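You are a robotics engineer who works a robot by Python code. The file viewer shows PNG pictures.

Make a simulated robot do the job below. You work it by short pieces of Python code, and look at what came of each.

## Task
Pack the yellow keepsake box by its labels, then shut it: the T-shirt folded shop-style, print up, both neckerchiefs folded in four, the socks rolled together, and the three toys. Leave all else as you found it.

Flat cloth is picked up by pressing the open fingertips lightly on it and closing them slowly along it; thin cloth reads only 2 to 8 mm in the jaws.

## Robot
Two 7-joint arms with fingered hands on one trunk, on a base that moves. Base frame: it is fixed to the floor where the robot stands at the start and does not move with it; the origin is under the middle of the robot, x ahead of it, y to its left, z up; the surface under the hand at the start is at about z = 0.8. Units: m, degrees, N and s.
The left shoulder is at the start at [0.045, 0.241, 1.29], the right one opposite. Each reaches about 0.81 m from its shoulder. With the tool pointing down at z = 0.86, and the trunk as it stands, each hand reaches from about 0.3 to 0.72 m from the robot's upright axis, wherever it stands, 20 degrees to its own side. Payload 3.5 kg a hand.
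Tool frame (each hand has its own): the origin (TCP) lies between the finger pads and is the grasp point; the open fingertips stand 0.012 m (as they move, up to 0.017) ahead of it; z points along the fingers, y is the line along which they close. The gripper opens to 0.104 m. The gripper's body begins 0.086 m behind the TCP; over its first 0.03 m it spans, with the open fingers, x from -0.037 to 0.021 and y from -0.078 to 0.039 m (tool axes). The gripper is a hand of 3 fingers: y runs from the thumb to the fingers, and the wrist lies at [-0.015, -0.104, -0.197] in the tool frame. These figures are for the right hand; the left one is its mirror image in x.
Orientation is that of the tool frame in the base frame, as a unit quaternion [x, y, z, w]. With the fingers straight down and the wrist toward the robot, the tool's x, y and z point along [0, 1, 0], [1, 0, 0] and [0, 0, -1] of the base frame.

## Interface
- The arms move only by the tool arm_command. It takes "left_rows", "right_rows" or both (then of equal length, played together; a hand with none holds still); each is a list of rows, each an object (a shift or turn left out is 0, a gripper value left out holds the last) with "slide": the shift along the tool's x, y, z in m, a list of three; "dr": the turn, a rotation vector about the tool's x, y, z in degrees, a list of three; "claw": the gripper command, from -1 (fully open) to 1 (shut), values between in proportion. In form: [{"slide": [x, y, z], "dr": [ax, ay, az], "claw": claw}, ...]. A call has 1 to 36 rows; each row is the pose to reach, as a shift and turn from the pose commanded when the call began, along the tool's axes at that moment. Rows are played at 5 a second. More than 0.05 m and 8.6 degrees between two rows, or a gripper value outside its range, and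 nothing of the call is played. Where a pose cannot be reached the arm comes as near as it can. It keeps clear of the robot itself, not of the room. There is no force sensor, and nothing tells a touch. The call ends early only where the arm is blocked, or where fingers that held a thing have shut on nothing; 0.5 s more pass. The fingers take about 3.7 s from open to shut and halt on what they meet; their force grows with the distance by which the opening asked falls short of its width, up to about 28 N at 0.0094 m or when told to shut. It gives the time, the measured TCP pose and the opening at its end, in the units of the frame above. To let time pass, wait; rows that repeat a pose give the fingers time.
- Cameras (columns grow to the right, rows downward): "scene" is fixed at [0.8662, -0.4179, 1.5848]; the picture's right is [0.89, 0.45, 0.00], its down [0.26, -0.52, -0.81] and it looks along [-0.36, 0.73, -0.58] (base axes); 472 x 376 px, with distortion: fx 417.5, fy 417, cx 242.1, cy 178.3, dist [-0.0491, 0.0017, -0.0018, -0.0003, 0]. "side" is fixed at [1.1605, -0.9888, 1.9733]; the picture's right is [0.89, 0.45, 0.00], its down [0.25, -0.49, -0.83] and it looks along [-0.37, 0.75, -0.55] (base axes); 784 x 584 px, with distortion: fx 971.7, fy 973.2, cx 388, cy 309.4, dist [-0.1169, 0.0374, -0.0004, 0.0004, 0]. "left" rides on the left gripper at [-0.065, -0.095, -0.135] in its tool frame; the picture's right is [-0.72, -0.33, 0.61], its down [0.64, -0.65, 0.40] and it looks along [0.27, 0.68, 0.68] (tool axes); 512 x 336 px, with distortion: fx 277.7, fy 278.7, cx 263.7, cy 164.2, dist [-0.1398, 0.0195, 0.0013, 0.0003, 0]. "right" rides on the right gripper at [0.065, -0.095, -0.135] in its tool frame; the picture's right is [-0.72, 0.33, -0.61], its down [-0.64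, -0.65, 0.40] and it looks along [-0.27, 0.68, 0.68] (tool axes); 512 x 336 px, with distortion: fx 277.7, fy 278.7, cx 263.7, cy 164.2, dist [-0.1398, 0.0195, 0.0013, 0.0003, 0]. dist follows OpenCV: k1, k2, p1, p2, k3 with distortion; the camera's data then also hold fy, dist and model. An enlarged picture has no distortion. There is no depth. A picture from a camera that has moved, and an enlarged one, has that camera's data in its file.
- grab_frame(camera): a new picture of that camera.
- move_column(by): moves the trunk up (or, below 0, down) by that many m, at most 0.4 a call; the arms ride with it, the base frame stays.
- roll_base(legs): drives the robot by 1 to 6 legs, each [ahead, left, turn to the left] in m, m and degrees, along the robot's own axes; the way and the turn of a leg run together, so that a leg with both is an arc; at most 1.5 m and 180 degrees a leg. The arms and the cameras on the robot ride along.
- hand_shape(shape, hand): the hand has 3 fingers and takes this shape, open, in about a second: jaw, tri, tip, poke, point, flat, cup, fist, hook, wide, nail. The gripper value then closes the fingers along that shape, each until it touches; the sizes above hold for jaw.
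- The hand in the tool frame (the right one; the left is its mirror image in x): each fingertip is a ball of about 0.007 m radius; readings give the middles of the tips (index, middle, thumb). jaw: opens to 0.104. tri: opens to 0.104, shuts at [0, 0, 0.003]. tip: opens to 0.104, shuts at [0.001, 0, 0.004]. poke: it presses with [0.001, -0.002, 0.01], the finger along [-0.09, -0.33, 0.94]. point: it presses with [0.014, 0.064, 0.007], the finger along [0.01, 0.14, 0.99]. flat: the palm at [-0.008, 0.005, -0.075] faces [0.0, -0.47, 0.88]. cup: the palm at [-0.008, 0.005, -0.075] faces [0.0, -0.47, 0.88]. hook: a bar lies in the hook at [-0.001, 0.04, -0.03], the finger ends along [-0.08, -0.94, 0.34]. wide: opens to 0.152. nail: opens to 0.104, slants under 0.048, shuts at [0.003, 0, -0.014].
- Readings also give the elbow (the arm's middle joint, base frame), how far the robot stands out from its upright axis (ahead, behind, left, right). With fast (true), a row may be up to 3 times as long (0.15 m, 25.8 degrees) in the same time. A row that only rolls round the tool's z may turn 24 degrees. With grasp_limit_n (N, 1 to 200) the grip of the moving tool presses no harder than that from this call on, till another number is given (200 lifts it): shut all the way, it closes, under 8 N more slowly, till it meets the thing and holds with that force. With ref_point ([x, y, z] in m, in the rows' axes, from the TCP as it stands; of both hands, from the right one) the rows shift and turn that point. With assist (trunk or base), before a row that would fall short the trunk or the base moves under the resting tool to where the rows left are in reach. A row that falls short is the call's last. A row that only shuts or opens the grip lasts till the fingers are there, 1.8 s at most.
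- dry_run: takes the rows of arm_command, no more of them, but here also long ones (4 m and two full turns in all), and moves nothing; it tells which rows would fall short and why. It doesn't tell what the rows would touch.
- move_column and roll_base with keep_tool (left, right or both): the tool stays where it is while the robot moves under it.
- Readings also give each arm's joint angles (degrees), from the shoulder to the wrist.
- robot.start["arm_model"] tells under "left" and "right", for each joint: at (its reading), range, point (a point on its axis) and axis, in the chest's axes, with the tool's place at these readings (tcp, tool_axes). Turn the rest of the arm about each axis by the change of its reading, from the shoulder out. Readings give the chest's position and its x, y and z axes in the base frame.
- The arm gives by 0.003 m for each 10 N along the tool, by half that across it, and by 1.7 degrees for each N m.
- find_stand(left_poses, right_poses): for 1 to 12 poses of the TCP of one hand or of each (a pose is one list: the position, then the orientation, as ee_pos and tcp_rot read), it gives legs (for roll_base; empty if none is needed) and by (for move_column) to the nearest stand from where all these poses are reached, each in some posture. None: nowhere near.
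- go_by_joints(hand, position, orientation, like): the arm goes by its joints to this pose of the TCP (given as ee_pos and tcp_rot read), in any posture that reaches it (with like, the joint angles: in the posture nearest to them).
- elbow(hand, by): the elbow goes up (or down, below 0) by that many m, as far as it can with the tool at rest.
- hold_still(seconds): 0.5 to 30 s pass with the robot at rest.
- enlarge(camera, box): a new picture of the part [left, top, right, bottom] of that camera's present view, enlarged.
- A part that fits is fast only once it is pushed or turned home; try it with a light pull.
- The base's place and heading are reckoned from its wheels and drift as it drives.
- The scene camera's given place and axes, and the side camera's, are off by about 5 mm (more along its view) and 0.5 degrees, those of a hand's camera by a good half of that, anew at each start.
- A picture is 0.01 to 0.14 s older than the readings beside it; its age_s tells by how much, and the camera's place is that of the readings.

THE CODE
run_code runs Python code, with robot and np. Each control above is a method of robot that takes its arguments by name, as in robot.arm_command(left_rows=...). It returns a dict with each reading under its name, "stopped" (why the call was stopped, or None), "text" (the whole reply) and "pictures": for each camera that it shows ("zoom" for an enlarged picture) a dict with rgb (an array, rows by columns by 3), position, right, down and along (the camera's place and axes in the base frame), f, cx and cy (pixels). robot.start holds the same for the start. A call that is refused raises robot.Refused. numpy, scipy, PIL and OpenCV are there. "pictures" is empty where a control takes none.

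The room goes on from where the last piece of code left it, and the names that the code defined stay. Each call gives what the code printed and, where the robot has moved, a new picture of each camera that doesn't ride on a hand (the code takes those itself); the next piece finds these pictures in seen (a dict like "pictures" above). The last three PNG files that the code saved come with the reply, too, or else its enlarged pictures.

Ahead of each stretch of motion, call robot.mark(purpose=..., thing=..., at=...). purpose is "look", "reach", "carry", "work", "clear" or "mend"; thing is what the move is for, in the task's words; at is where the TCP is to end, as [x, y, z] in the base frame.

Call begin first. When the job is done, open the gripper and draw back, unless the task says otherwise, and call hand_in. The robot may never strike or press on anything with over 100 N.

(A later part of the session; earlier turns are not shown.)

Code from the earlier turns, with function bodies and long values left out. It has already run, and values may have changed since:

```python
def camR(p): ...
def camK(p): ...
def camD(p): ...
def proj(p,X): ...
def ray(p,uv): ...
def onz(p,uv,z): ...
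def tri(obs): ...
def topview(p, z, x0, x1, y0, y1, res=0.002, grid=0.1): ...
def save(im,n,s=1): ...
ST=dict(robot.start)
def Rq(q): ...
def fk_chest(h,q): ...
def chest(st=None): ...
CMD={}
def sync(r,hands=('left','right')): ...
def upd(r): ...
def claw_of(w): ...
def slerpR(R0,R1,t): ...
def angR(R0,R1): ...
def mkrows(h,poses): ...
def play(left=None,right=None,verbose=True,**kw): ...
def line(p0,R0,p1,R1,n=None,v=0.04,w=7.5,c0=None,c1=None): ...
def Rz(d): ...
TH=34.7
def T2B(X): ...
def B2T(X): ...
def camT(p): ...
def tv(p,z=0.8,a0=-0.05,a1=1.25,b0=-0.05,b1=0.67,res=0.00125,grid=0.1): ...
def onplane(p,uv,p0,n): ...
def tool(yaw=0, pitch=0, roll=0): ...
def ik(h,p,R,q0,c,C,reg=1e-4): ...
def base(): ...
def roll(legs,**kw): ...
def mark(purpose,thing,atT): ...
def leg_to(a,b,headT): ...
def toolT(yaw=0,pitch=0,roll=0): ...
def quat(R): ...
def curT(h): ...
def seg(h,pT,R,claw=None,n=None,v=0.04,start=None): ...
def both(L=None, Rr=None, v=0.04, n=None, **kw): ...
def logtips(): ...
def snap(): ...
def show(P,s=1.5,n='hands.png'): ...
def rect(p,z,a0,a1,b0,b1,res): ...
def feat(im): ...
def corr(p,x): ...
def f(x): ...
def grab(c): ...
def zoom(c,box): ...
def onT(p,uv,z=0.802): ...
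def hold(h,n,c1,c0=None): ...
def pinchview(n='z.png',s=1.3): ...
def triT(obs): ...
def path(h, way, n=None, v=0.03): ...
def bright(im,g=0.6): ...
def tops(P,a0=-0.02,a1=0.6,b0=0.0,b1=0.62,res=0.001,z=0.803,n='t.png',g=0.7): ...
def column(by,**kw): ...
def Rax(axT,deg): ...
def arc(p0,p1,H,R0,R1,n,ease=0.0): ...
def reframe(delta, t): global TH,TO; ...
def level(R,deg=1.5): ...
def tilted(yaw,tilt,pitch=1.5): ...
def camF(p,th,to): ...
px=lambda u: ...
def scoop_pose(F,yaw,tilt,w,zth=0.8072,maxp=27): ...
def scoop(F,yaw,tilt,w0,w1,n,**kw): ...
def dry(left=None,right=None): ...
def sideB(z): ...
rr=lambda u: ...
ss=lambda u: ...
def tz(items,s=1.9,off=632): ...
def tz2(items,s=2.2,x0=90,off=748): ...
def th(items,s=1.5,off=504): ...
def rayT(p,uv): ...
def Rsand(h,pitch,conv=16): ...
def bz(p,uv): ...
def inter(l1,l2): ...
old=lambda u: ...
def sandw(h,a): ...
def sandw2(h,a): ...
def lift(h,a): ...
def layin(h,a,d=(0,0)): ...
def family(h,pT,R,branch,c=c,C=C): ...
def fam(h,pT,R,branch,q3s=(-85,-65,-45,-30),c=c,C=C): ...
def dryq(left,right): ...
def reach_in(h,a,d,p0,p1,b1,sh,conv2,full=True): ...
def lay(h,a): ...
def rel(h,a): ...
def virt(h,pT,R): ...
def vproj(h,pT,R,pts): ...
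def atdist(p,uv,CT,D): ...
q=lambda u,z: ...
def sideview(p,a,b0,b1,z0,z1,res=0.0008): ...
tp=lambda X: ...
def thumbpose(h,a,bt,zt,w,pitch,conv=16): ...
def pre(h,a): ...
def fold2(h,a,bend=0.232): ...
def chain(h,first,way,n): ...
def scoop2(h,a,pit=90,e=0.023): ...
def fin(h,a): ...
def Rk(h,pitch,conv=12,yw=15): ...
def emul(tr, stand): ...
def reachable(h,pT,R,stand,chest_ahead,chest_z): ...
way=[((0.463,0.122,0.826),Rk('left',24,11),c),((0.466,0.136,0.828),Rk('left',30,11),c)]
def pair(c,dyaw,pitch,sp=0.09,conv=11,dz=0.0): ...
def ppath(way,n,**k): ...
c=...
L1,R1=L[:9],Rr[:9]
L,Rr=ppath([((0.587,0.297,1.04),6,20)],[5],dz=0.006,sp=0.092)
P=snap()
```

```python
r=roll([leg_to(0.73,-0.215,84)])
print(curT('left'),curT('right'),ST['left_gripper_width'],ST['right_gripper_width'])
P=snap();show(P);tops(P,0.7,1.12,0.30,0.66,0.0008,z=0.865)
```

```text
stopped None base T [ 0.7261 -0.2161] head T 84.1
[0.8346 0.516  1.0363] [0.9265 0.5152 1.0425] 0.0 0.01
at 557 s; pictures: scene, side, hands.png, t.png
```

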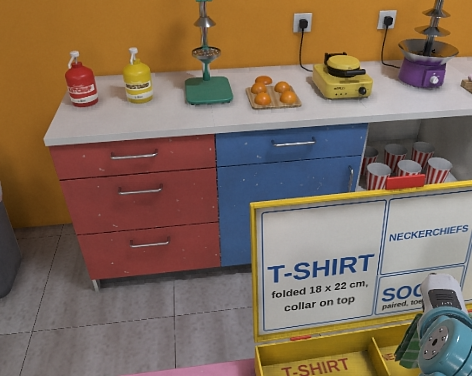

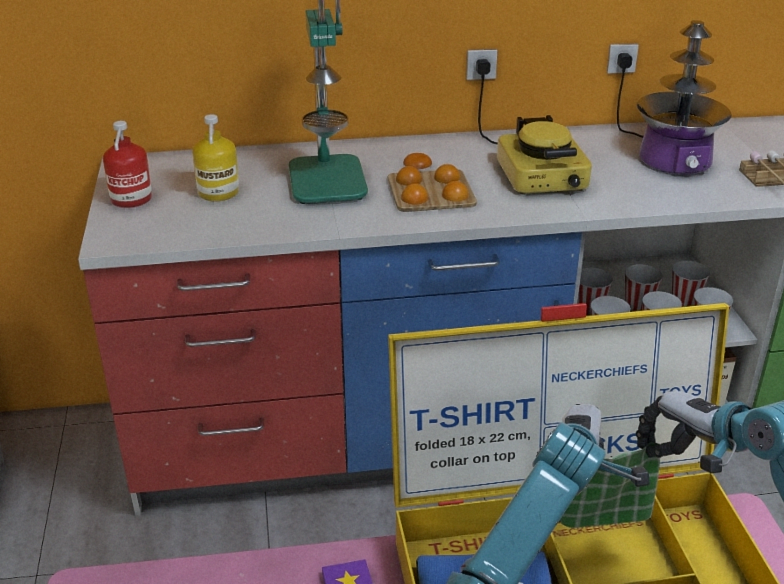

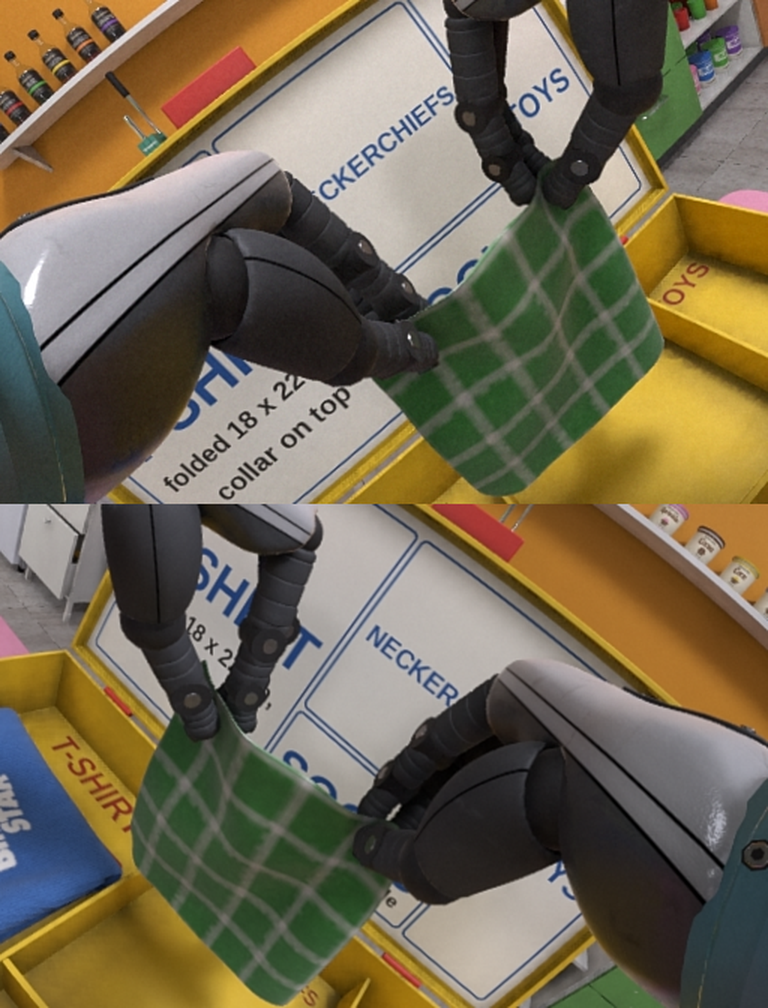

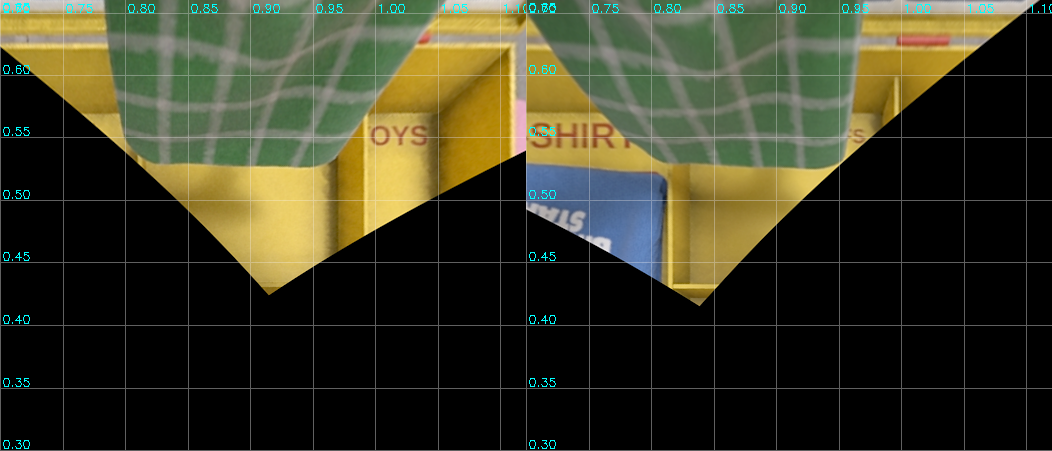

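```python
th([('BL',(490,495),(135,862)),('BR',(662,350),(290,1006))])
A=np.hstack([tv(P[c],0.804,0.75,1.05,0.38,0.66,0.0006,0.05) for c in('left','right')])
B=np.hstack([tv(P[c],0.863,0.75,1.05,0.38,0.66,0.0006,0.05) for c in('left','right')])
save(np.vstack([A,B]),'t.png')
```

```text
BL [0.804 0.54  0.86 ] [0.0048 0.0048]
BR [0.956 0.527 0.875] [0.0029 0.0029]
at 557 s; pictures: t.png
```

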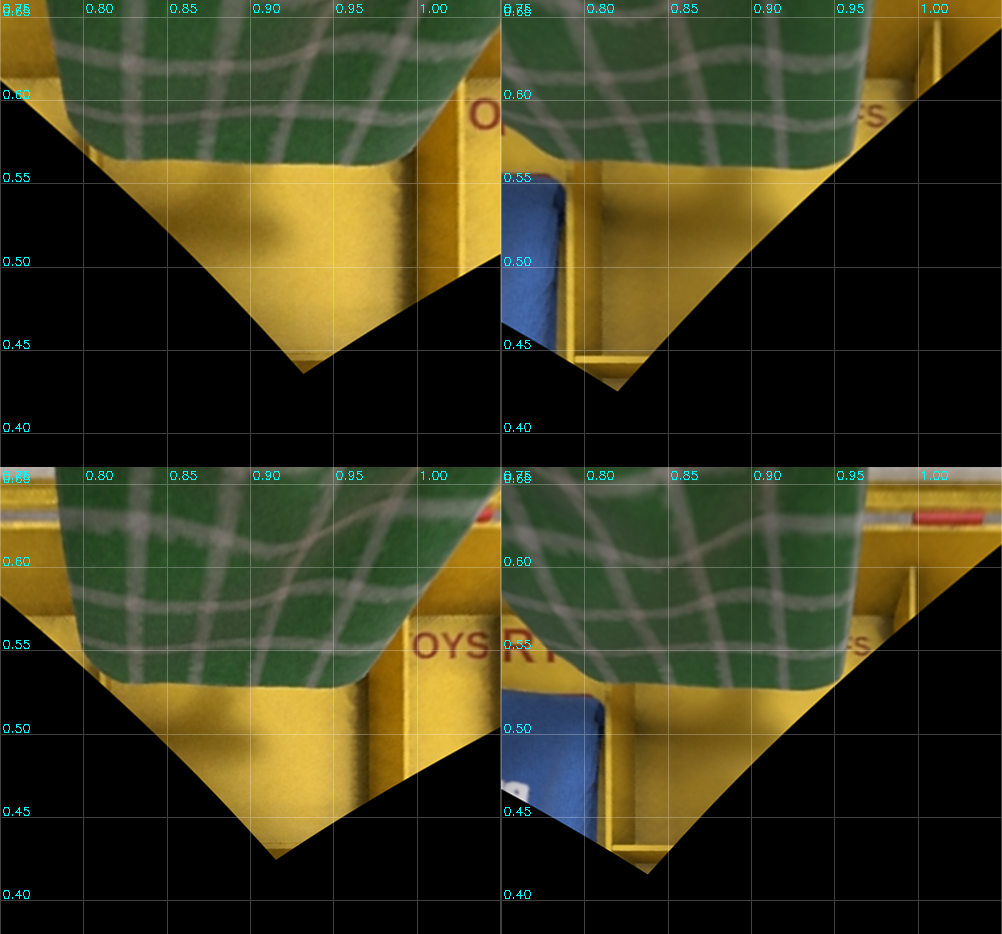

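```python
mark('carry','green neckerchief',(0.902,0.495,0.86))
r=column(-0.07,keep_tool='both')
way=[((0.902,0.565,1.03),0,24),((0.902,0.597,0.96),0,26),((0.902,0.575,0.925),0,20),((0.902,0.535,0.887),0,12),((0.902,0.497,0.858),0,3)]
L,Rr=ppath(way,[3,4,2,3,3],dz=0.004,sp=0.092)
if dry(L,Rr): play(L,Rr)
P=snap();show(P)
A=np.hstack([tv(P[c],0.808,0.75,1.05,0.38,0.66,0.0006,0.05) for c in('left','right')]);save(A,'t.png')
```

```text
stopped None chest [ 0.7355 -0.1266  1.0824] [-0.4913  0.8351 -0.2476] [-0.175, 0.579] [0.8, 0.24, 0.3, 0.38]
left err mm [-0.5 -0.8 -0.4] ang 0.2 w 0.0 q [97.4, -2.5, -82.3, 45.2, 59.6, -53.9, 47.8]
right err mm [-0.4 -0.1 -0.7] ang 0.3 w 0.0096 q [77.8, 15.4, -32.5, 58.1, 49.0, -71.2, 1.7]
at 563 s; pictures: scene, side, hands.png, t.png
```

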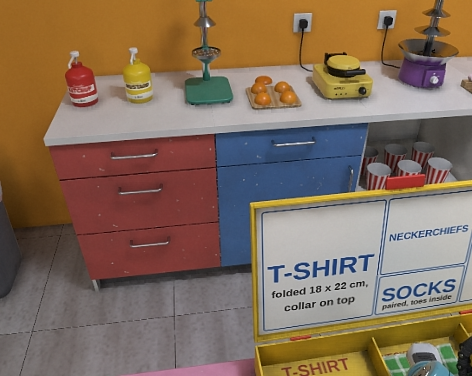

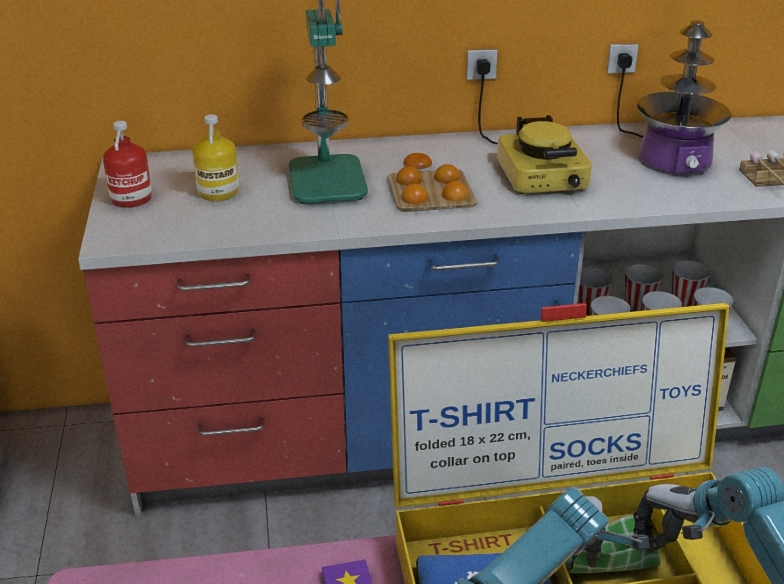

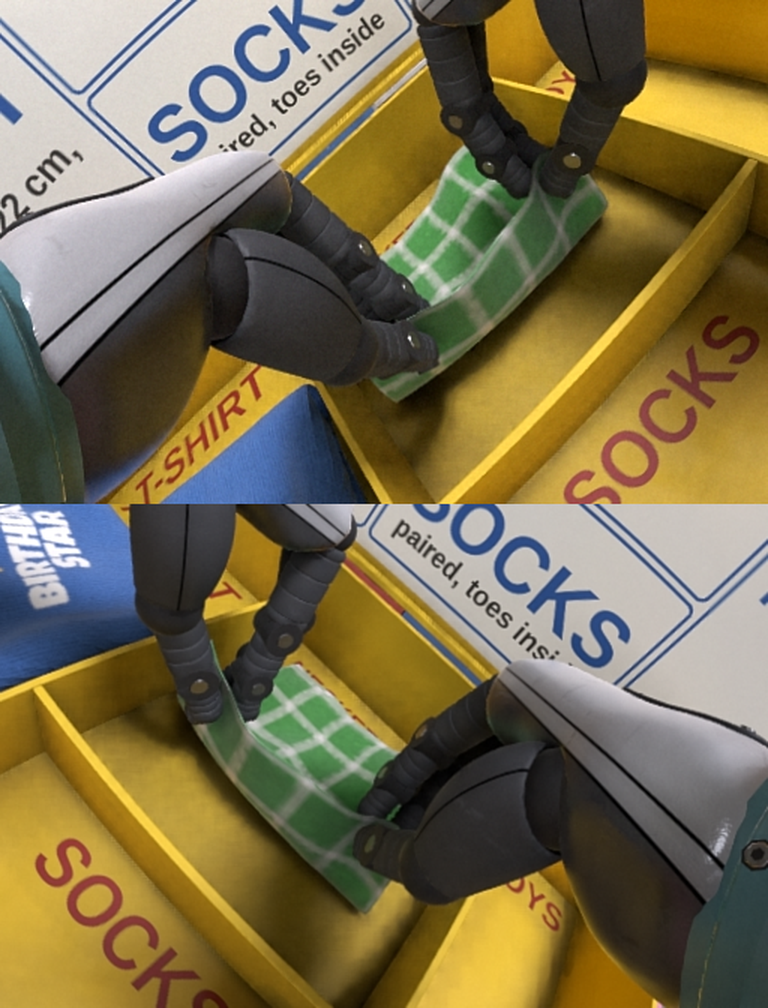

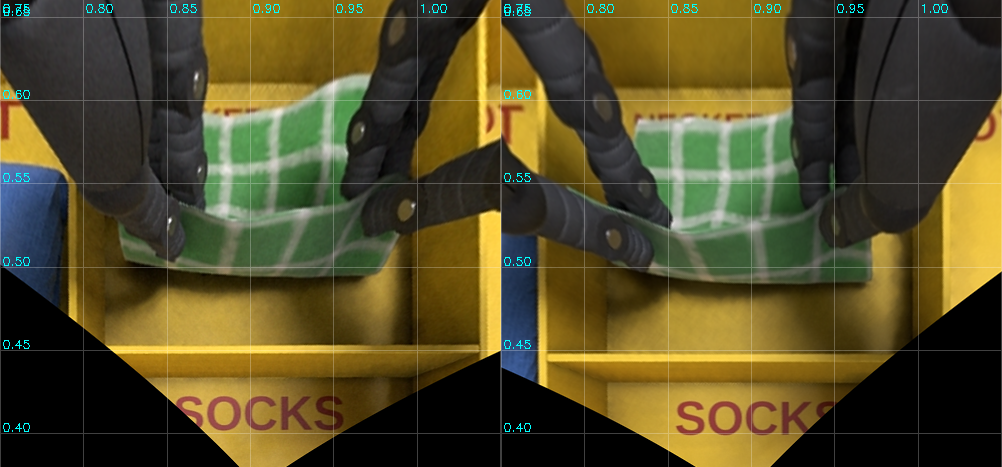

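```python
mark('carry','green neckerchief',(0.902,0.476,0.849))
L,Rr=ppath([((0.902,0.476,0.849),0,5)],[3],dz=0.002,sp=0.092)
if dry(L,Rr): play(L,Rr)
mark('clear','green neckerchief',(0.902,0.45,0.94))
c=claw_of(0.024)
L=[(CMD['left'][0],CMD['left'][1],c)]*2;Rr=[(CMD['right'][0],CMD['right'][1],c)]*2
W=[pair(*w,sp=s) for w,s in ((((0.902,0.474,0.868),0,5),0.094),(((0.902,0.458,0.89),0,7),0.098),(((0.902,0.44,0.95),0,10),0.11))]
L+=chain('left',L,[w['left']+(c,) for w in W],[2,2,2]);Rr+=chain('right',Rr,[w['right']+(c,) for w in W],[2,2,2])
if dry(L,Rr): play(L,Rr)
P=snap();show(P)
A=np.hstack([tv(P[c],0.81,0.75,1.05,0.38,0.66,0.0006,0.05) for c in('left','right')]);save(A,'t.png')
```

```text
left err mm [-0.  -0.5 -0.9] ang 0.2 w 0.0 q [96.7, 2.8, -86.0, 58.6, 53.9, -54.2, 58.9]
right err mm [ 0.3  0.1 -0.1] ang 0.3 w 0.0096 q [71.5, 19.2, -31.5, 69.6, 48.4, -71.5, 5.5]
left err mm [-0.3 -0.6 -0.1] ang 0.3 w 0.0229 q [105.3, 10.4, -82.8, 79.2, 52.0, -66.0, 68.3]
right err mm [-0.1  0.5 -0.6] ang 0.3 w 0.0241 q [73.6, 25.0, -27.1, 87.0, 50.9, -81.8, 12.9]
at 567 s; pictures: scene, side, hands.png, t.png
```

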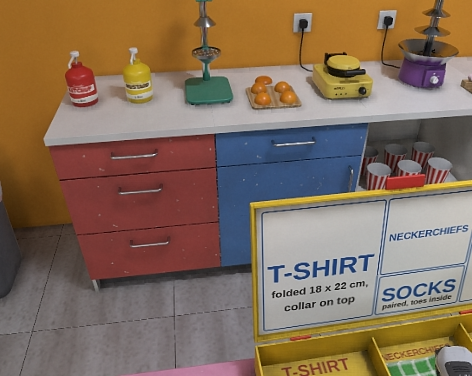

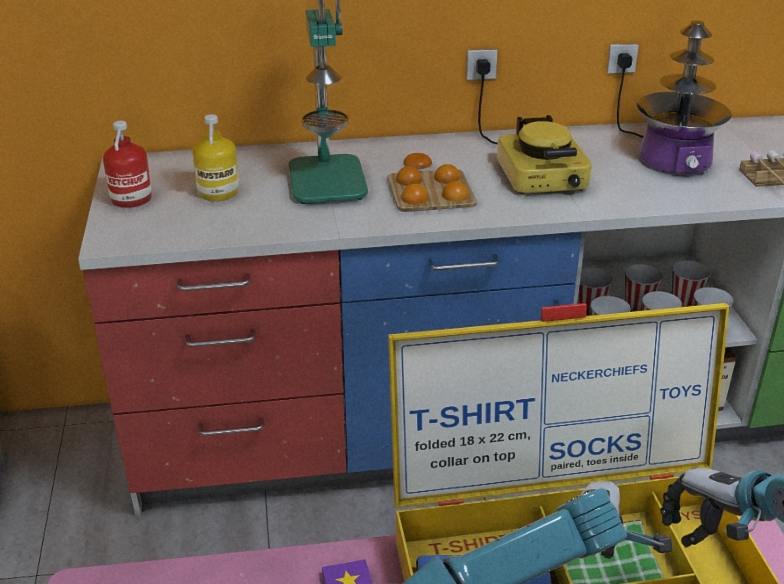

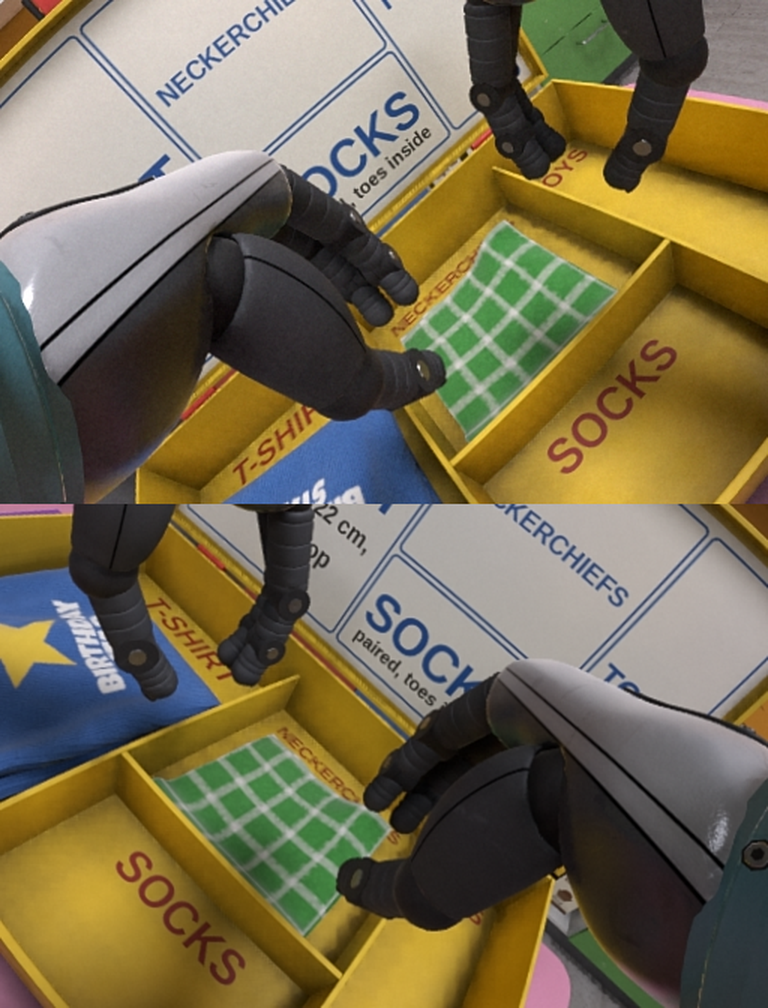

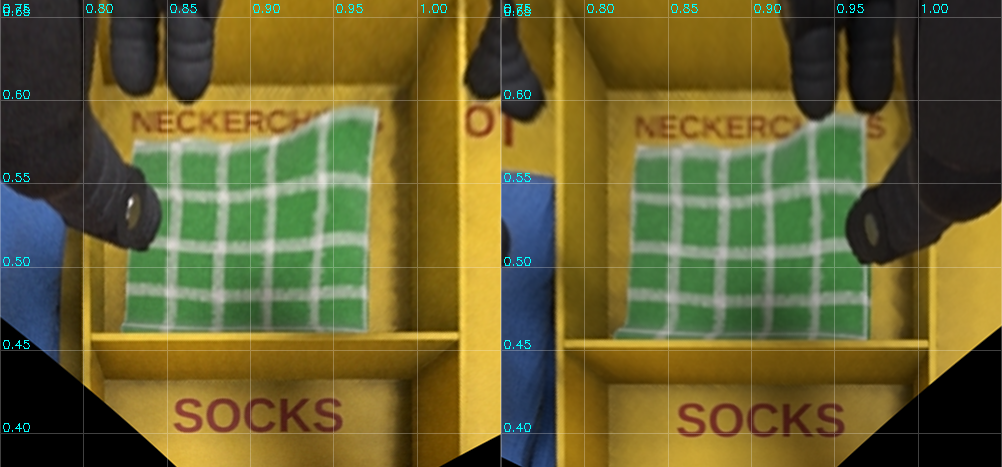

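```python
mark('reach','red neckerchief',(0.80,0.2,1.0))
r=column(0.13)
print(curT('left'),curT('right'))
c=claw_of(0.046)
L=path('left',[((0.69,0.21,1.0),toolT(80,3,0),c)]);Rr=path('right',[((0.95,0.19,1.0),toolT(100,3,0),c)])
n=max(len(L),len(Rr));L=path('left',[((0.69,0.21,1.0),toolT(80,3,0),c)],n=[n]);Rr=path('right',[((0.95,0.19,1.0),toolT(100,3,0),c)],n=[n])
print(n)
if dry(L,Rr): play(L,Rr)
P=snap();show(P);tops(P,0.62,1.02,0.0,0.36,0.0007,z=0.805)
```

```text
stopped None chest [ 0.7311 -0.1712  1.2107] [-0.5032  0.8553 -0.1235] [-0.305, 0.449] [0.73, 0.24, 0.3, 0.4]
[0.8465 0.4398 1.0786] [0.9574 0.4404 1.0786]
10
left err mm [ 1.   0.1 -0.2] ang 0.2 w 0.044 q [65.9, 27.5, -63.6, 134.4, 32.5, -111.5, 74.7]
right err mm [-0.6 -0.6  1.2] ang 0.2 w 0.044 q [38.6, 37.1, -25.6, 139.4, 38.1, -103.4, 36.9]
at 572 s; pictures: scene, side, hands.png, t.png
```

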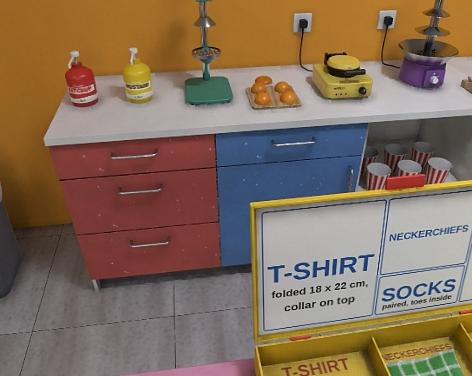

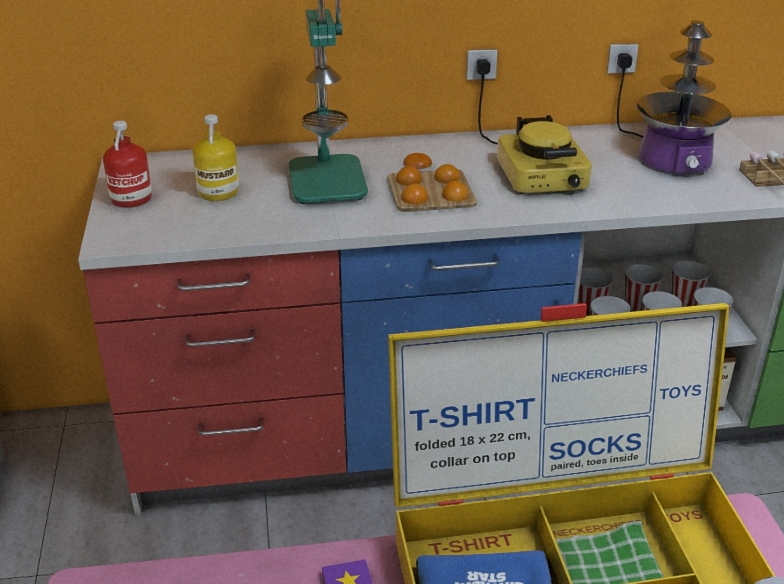

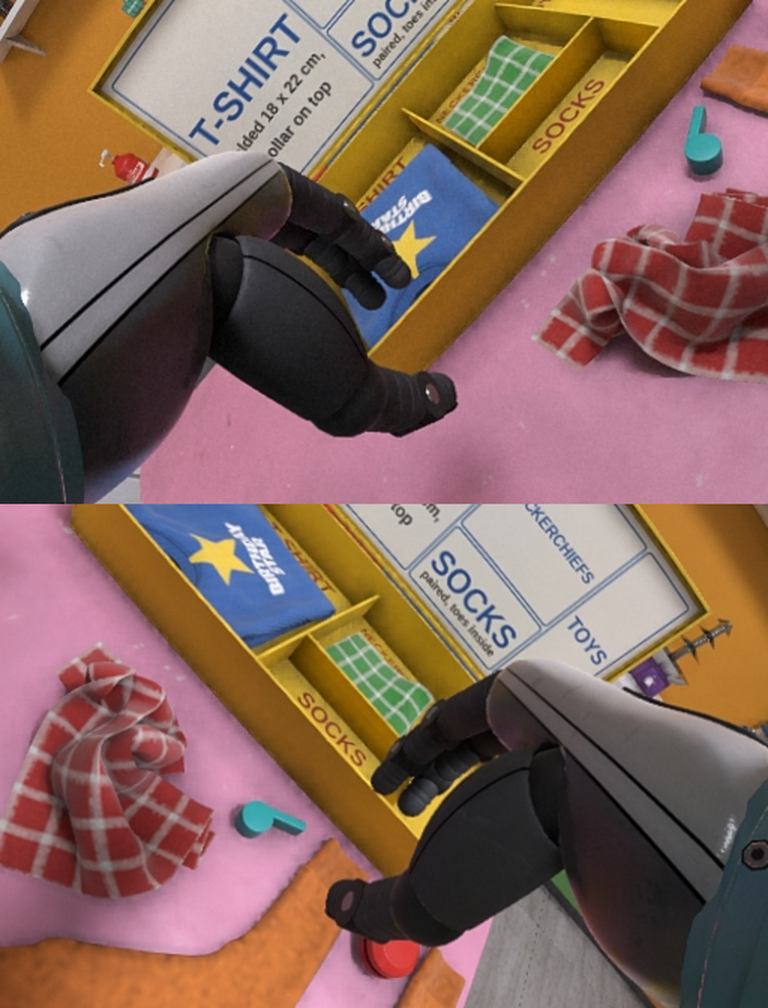

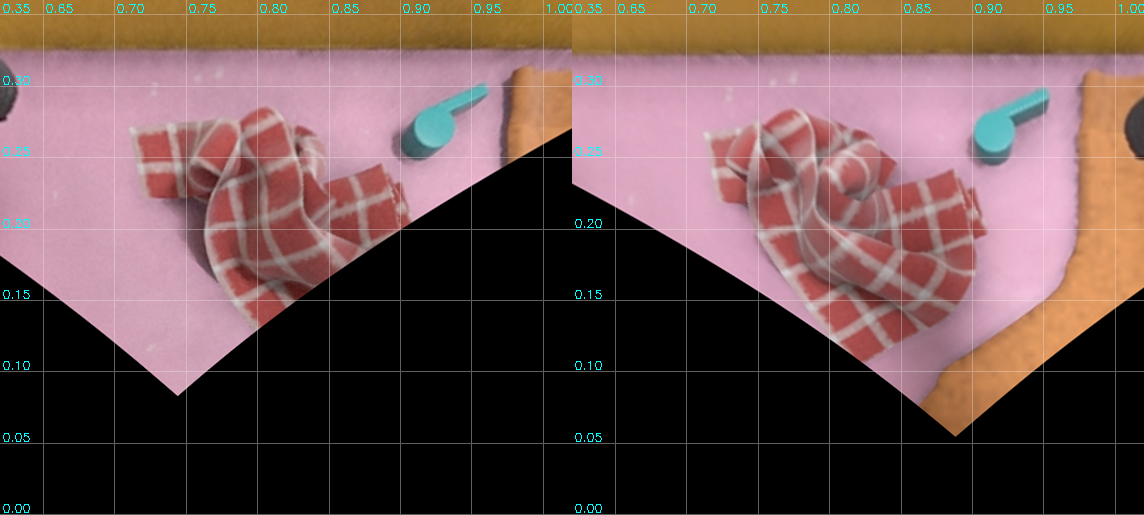

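```python
Za=zoom('left',[340,110,512,270]);Zb=zoom('right',[0,85,160,275])
print(Za['rgb'].shape,Zb['rgb'].shape)
save(bright(Za['rgb'],0.7),'a.png',2.2);save(bright(Zb['rgb'],0.7),'b.png',2.2)
```

```text
(333, 512, 3) (333, 512, 3)
at 572 s; pictures: a.png, b.png
```

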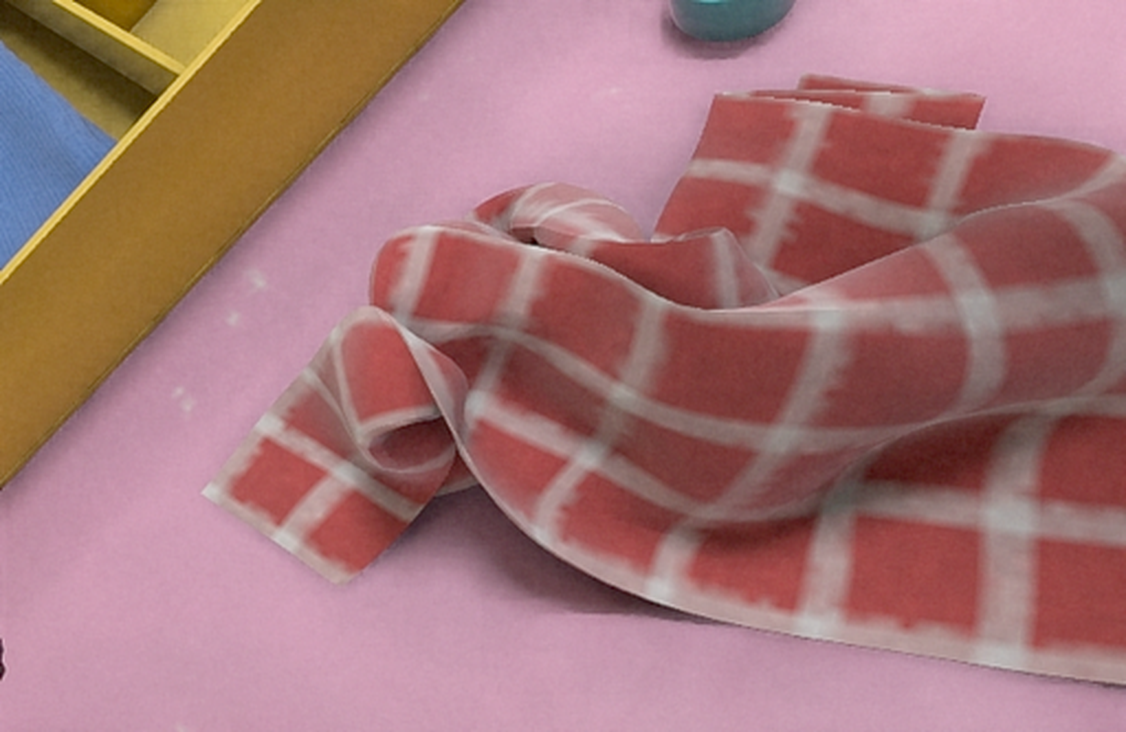

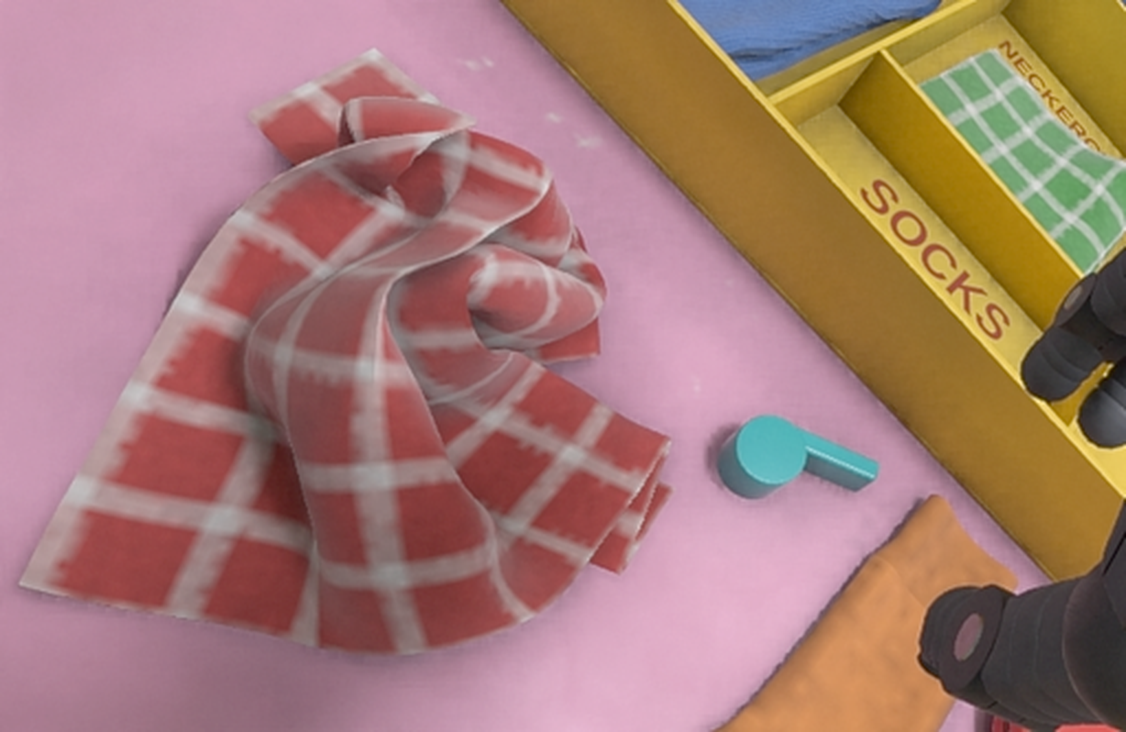

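```python
for n_,u,v in [('tip',(203,492),(375,48)),('foldc',(340,582),(248,117)),('mid',(288,540),(302,88)),('apex',(368,307),(473,123)),('loop',(362,440),(347,103)),('h1',(1012,668),(125,398)),('h2',(820,637),(175,303)),('h3',(660,603),(230,213)),('h4',(540,540),(312,160)),('h1b',(1012,668),(70,488)),('h2b',(820,637),(125,398)),('h3b',(660,603),(175,303)),('h4b',(540,540),(230,213))]:
    X,e=triT([(Za,np.array(u)/2.2),(Zb,np.array(v)/2.2)]);print(n_,X.round(3),e)
print(onT(Zb,[np.array([20,583])/2.2,np.array([70,488])/2.2,np.array([125,398])/2.2],0.803))
for z in (0.803,0.815,0.825): print(z,onT(Za,[np.array([262,422])/2.2,np.array([305,370])/2.2],z))
```

```text
tip [0.711 0.271 0.801] [0.0008 0.0008]
foldc [0.72  0.223 0.8  ] [0.0018 0.0018]
mid [0.719 0.24  0.804] [0.0013 0.0013]
apex [0.778 0.241 0.862] [0.0011 0.0011]
loop [0.752 0.224 0.849] [0.0015 0.0015]
h1 [0.797 0.129 0.836] [0.008 0.008]
h2 [0.781 0.149 0.839] [0.0083 0.0083]
h3 [0.768 0.17  0.845] [0.0093 0.0093]
h4 [0.763 0.194 0.846] [0.01 0.01]
h1b [0.801 0.123 0.803] [0.0006 0.0006]
h2b [0.785 0.146 0.798] [0.0014 0.0014]
h3b [0.769 0.169 0.805] [0.0014 0.0014]
h4b [0.761 0.187 0.829] [0.0017 0.0017]
[[0.8154 0.1032 0.803 ]
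 [0.8008 0.1222 0.803 ]
 [0.7864 0.1435 0.803 ]]
0.803 [[0.7391 0.2731 0.803 ]
 [0.7598 0.2751 0.803 ]]
0.815 [[0.7391 0.2666 0.815 ]
 [0.759  0.2685 0.815 ]]
0.825 [[0.7391 0.2612 0.825 ]
 [0.7584 0.263  0.825 ]]
at 572 s; pictures: none, as the robot has not moved
```

```python
c=claw_of(0.046)
mark('reach','red neckerchief',(0.715,0.25,0.885))
RL=tilted(85,12,0)
print((Rz(-TH)@RL)[:,2])
Rr_=tilted(190,0,0)
L=path('left',[((0.70,0.25,0.89),RL,c)],n=[12]);Rr=path('right',[((0.84,0.13,0.93),Rr_,c)],n=[12])
print(vproj('left',(0.70,0.25,0.89),RL,[(0.711,0.271,0.801),(0.72,0.223,0.8),(0.778,0.241,0.862)]),vproj('right',(0.84,0.13,0.93),Rr_,[(0.711,0.271,0.801),(0.72,0.223,0.8),(0.778,0.241,0.862),(0.815,0.103,0.8)]))
print(dry(L,Rr))
```

```text
[-0.2071  0.0181 -0.9781]
[[342, 207], [386, 242], [384, 142]] [[311, 254], [286, 235], [314, 272], [174, 217]]
True
at 572 s; pictures: scene, side
```

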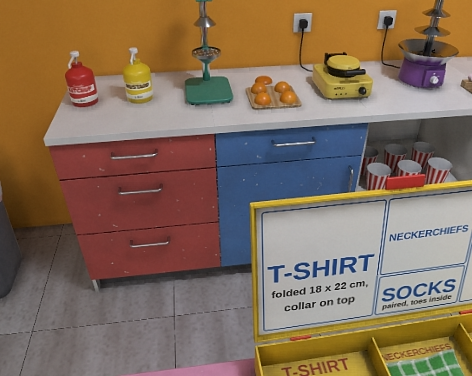

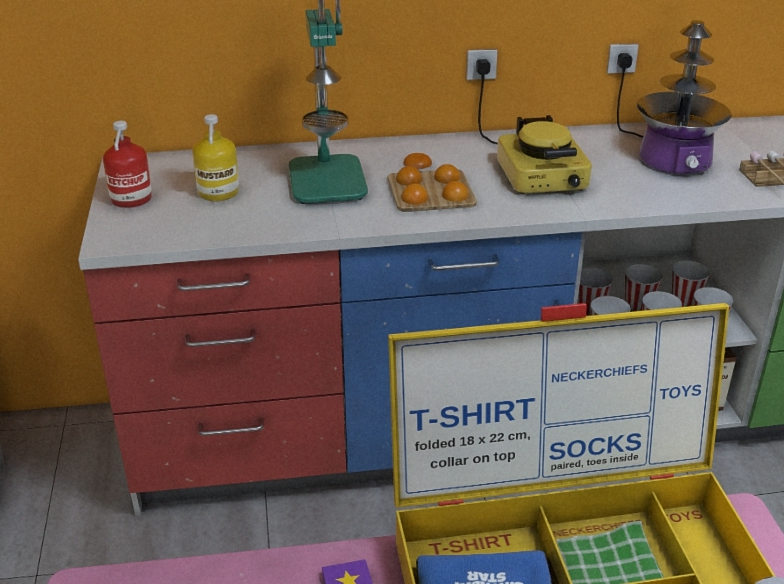

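```python
Z0a,Z0b=Za,Zb
RL=tilted(85,-12,0);Rr_=tilted(190,0,0)
L=path('left',[((0.705,0.252,0.885),RL,c)],n=[12]);Rr=path('right',[((0.87,0.12,0.94),Rr_,c)],n=[12])
print(vproj('left',(0.705,0.252,0.885),RL,[(0.711,0.271,0.801),(0.72,0.223,0.8),(0.778,0.241,0.862)]))
if dry(L,Rr): play(L,Rr)
P=snap();show(P)
Za=zoom('left',[290,120,450,280]);save(bright(Za['rgb'],0.7),'a.png',2.2)
```

```text
[[307, 235], [346, 275], [380, 178]]
left err mm [1.  0.5 0.6] ang 0.4 w 0.044 q [51.3, 32.5, -66.0, 119.5, 21.7, -82.9, 77.3]
right err mm [-1.3 -0.7  1.6] ang 0.4 w 0.044 q [43.2, 35.4, -38.0, 121.1, 84.3, -92.4, -41.4]
at 575 s; pictures: scene, side, hands.png, a.png
```

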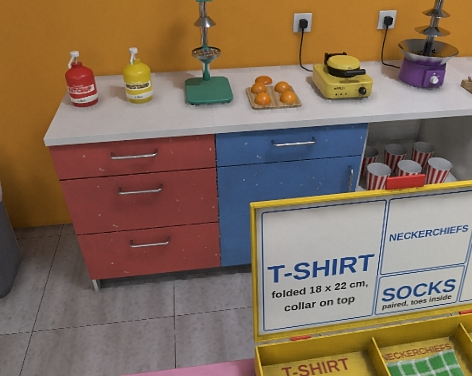

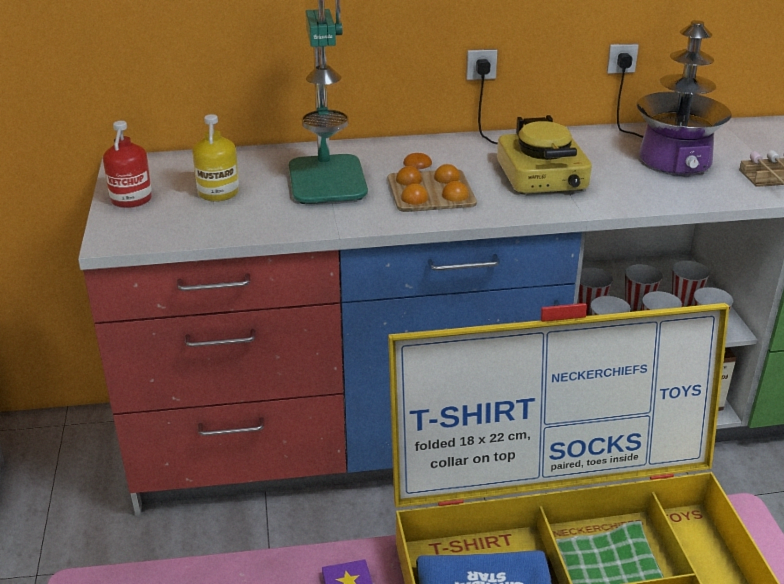

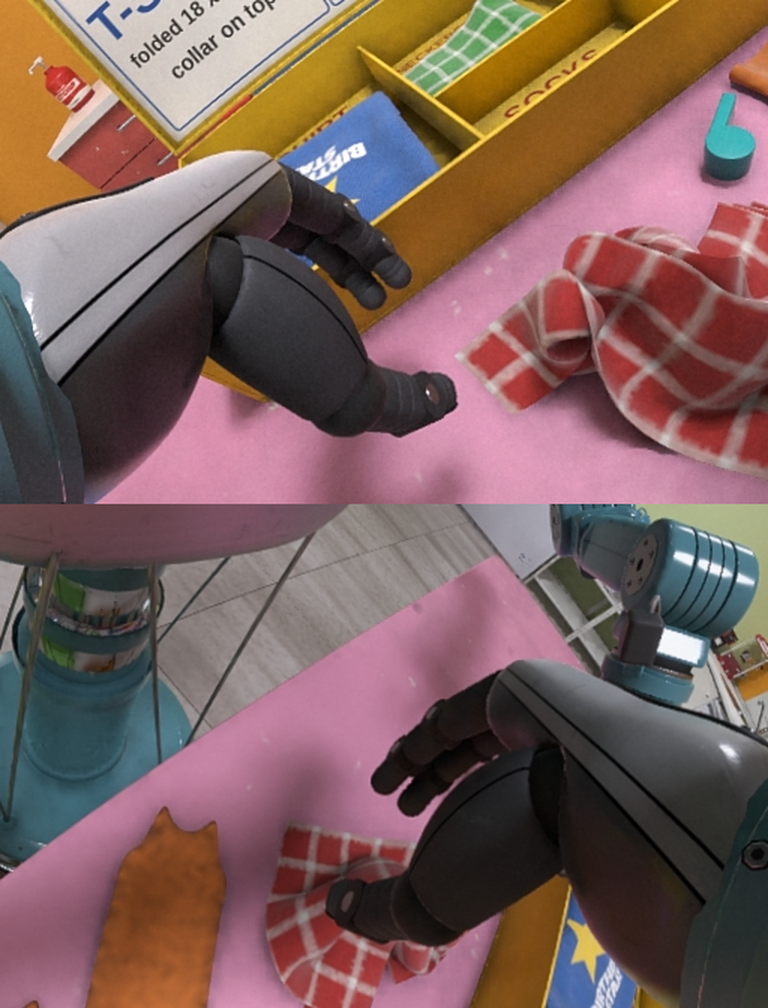

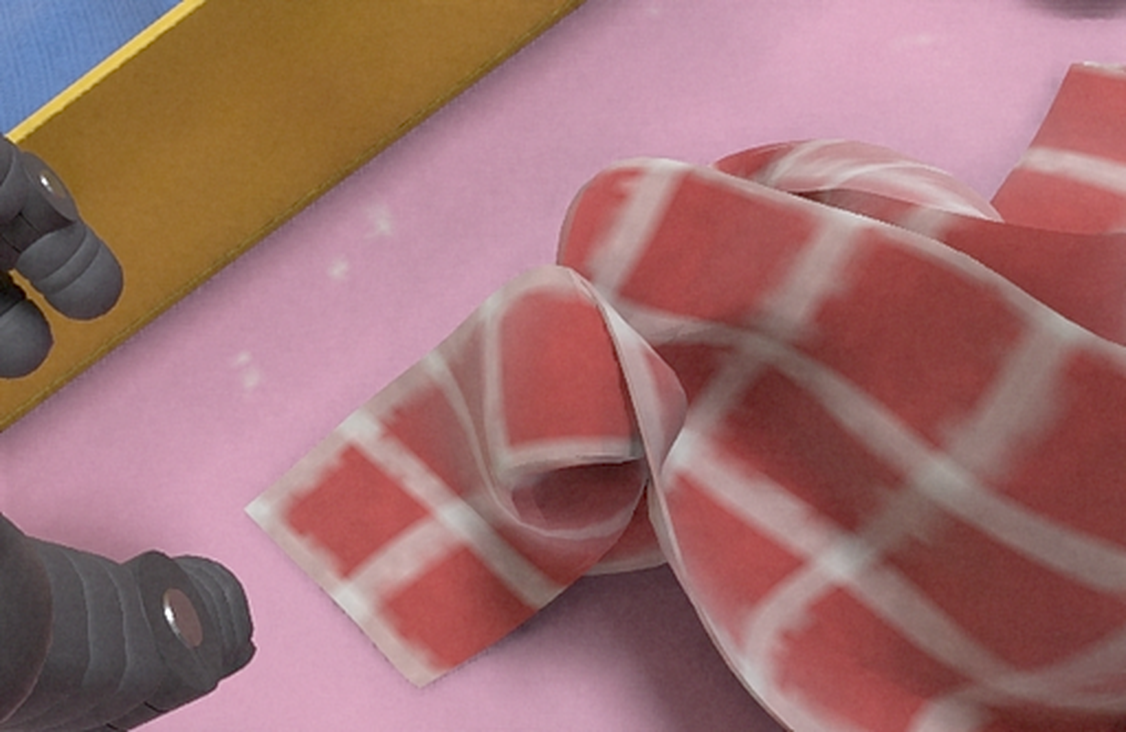

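```python
for n_,u,v in [('tip',(245,510),(203,492)),('foldc',(420,686),(340,582)),('c1',(347,420),(260,421)),('c2',(430,353),(303,369)),('c3',(487,305),(333,328)),('apex',(560,266),(368,307)),('x11',(455,515),(347,472)),('x12',(552,597),(410,517)),('under',(665,562),(478,483))]:
    X,e=triT([(Za,np.array(u)/2.2),(Z0a,np.array(v)/2.2)]);print(n_,X.round(3),e)
print(B2T(Za['position']),B2T(Z0a['position']))
T=np.array([0.711,0.271,0.802])
print(atdist(Za,np.array([347,420])/2.2,T,0.029),atdist(Za,np.array([347,420])/2.2,T,0.027))
```

```text
tip [0.71  0.277 0.793] [0.0003 0.0003]
foldc [0.72  0.223 0.805] [0.0001 0.0001]
c1 [0.739 0.272 0.807] [0.0004 0.0004]
c2 [0.757 0.255 0.841] [0.0002 0.0002]
c3 [0.772 0.26  0.835] [0.0003 0.0003]
apex [0.777 0.239 0.869] [0.0003 0.0003]
x11 [0.745 0.252 0.785] [0.0004 0.0004]
x12 [0.747 0.217 0.819] [0.0012 0.0012]
under [0.764 0.21  0.824] [0.0012 0.0012]
[0.7353 0.1534 1.03  ] [0.7393 0.0975 1.1282]
code167:3: RuntimeWarning: invalid value encountered in sqrt
  bq=w@d;t=-bq+np.sqrt(bq*bq-(w@w-D*D));return o+t*d
[0.7393 0.2766 0.7991] [nan nan nan]
at 575 s; pictures: none, as the robot has not moved
```

```python
mark('reach','red neckerchief',(0.744,0.263,0.8115))
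RL=tilted(82,-10,0)
L=path('left',[((0.732,0.263,0.845),RL,c),((0.744,0.263,0.8115),RL,c)],n=[3,4])
if dry(L,None): play(L,None)
Za=zoom('left',[200,140,380,290]);a0=Za['rgb']
L=hold('left',8,1.0)
play(L,None,grasp_limit_n=10);logtips()
Za=zoom('left',[200,140,380,290]);save(bright(np.hstack([a0,Za['rgb']]),0.7),'a.png',1.5)
```

```text
left err mm [0.9 1.4 2. ] ang 0.3 w 0.044 q [49.0, 24.2, -72.0, 103.8, 14.9, -73.1, 75.4]
left err mm [1.3 0.9 0.9] ang 0.3 w 0.0207 q [49.0, 24.2, -72.0, 103.7, 14.8, -73.1, 75.5]
left 1.0 0.0207 [[-0.006, 0.013, 0.0035], [0.0101, 0.0194, 0.0026], [-0.0003, -0.0127, 0.0022]]
right 0.12 0.044 [[0.006, 0.029, 0.004], [-0.0109, 0.0304, 0.0034], [0.0006, -0.0296, 0.0031]]
at 579 s; pictures: scene, side, a.png
```

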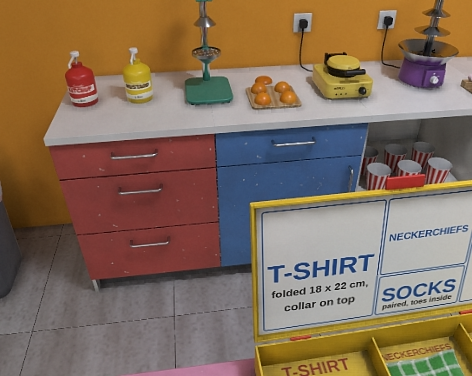

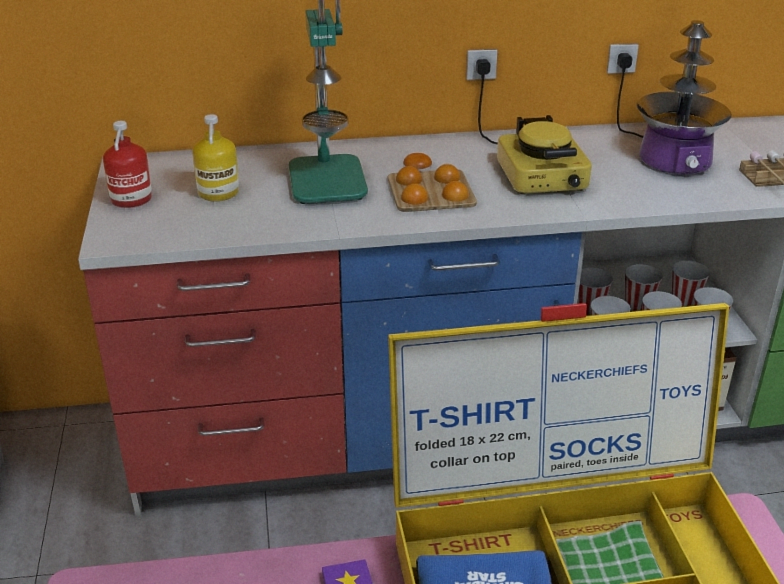

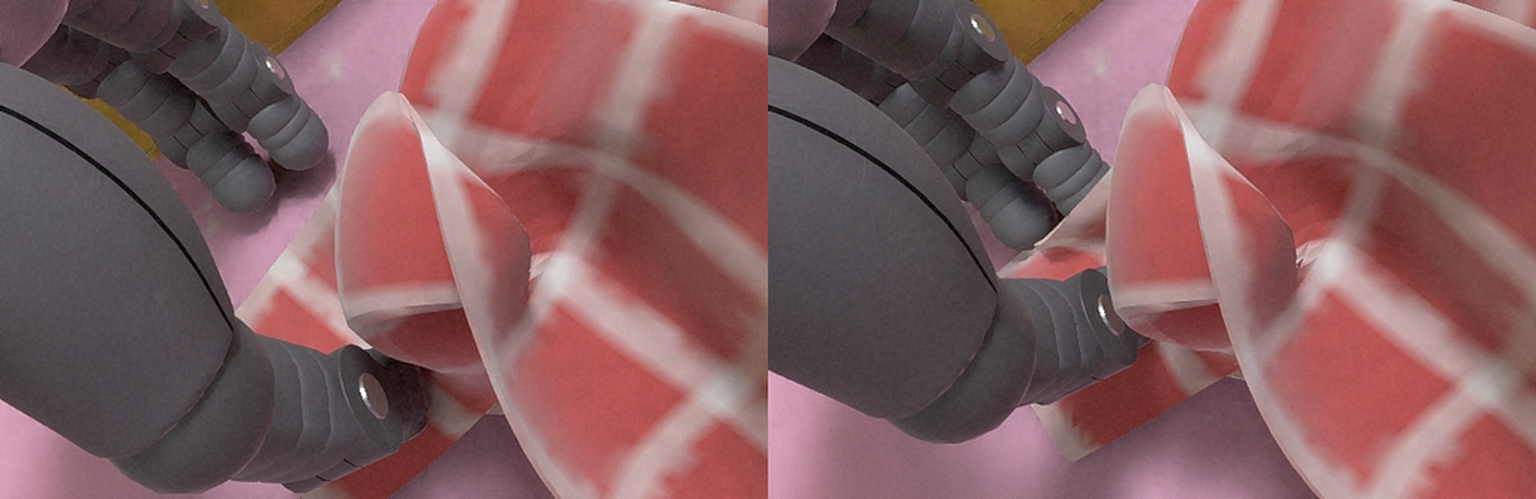

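```python
mark('carry','red neckerchief',(0.742,0.26,0.845))
L=path('left',[((0.744,0.263,0.8135),RL,1.0),((0.744,0.263,0.817),RL,1.0)],n=[3,3])
play(L,None);logtips()
a0=zoom('left',[200,140,380,290])['rgb']
L=path('left',[((0.738,0.26,0.85),RL,1.0)],n=[4])
play(L,None);logtips()
Za=zoom('left',[200,140,380,290]);save(bright(np.hstack([a0,Za['rgb']]),0.7),'a.png',1.5)
```

```text
left err mm [1.2 0.9 0.3] ang 0.3 w 0.0126 q [49.3, 24.3, -71.7, 104.4, 15.3, -73.9, 75.3]
left 1.0 0.0126 [[-0.0054, 0.0074, 0.0025], [0.011, 0.0134, 0.0028], [-0.0013, -0.0074, 0.0008]]
right 0.12 0.044 [[0.006, 0.029, 0.004], [-0.0109, 0.0304, 0.0034], [0.0006, -0.0296, 0.0031]]
left err mm [1.1 0.9 0.1] ang 0.3 w 0.0085 q [51.0, 25.8, -69.5, 109.8, 18.2, -78.8, 74.5]
left 1.0 0.0085 [[-0.0059, 0.0071, 0.0032], [0.0103, 0.0099, 0.0021], [-0.0008, -0.005, 0.0013]]
right 0.12 0.044 [[0.006, 0.029, 0.004], [-0.0109, 0.0304, 0.0034], [0.0006, -0.0296, 0.0031]]
at 583 s; pictures: scene, side, a.png
```

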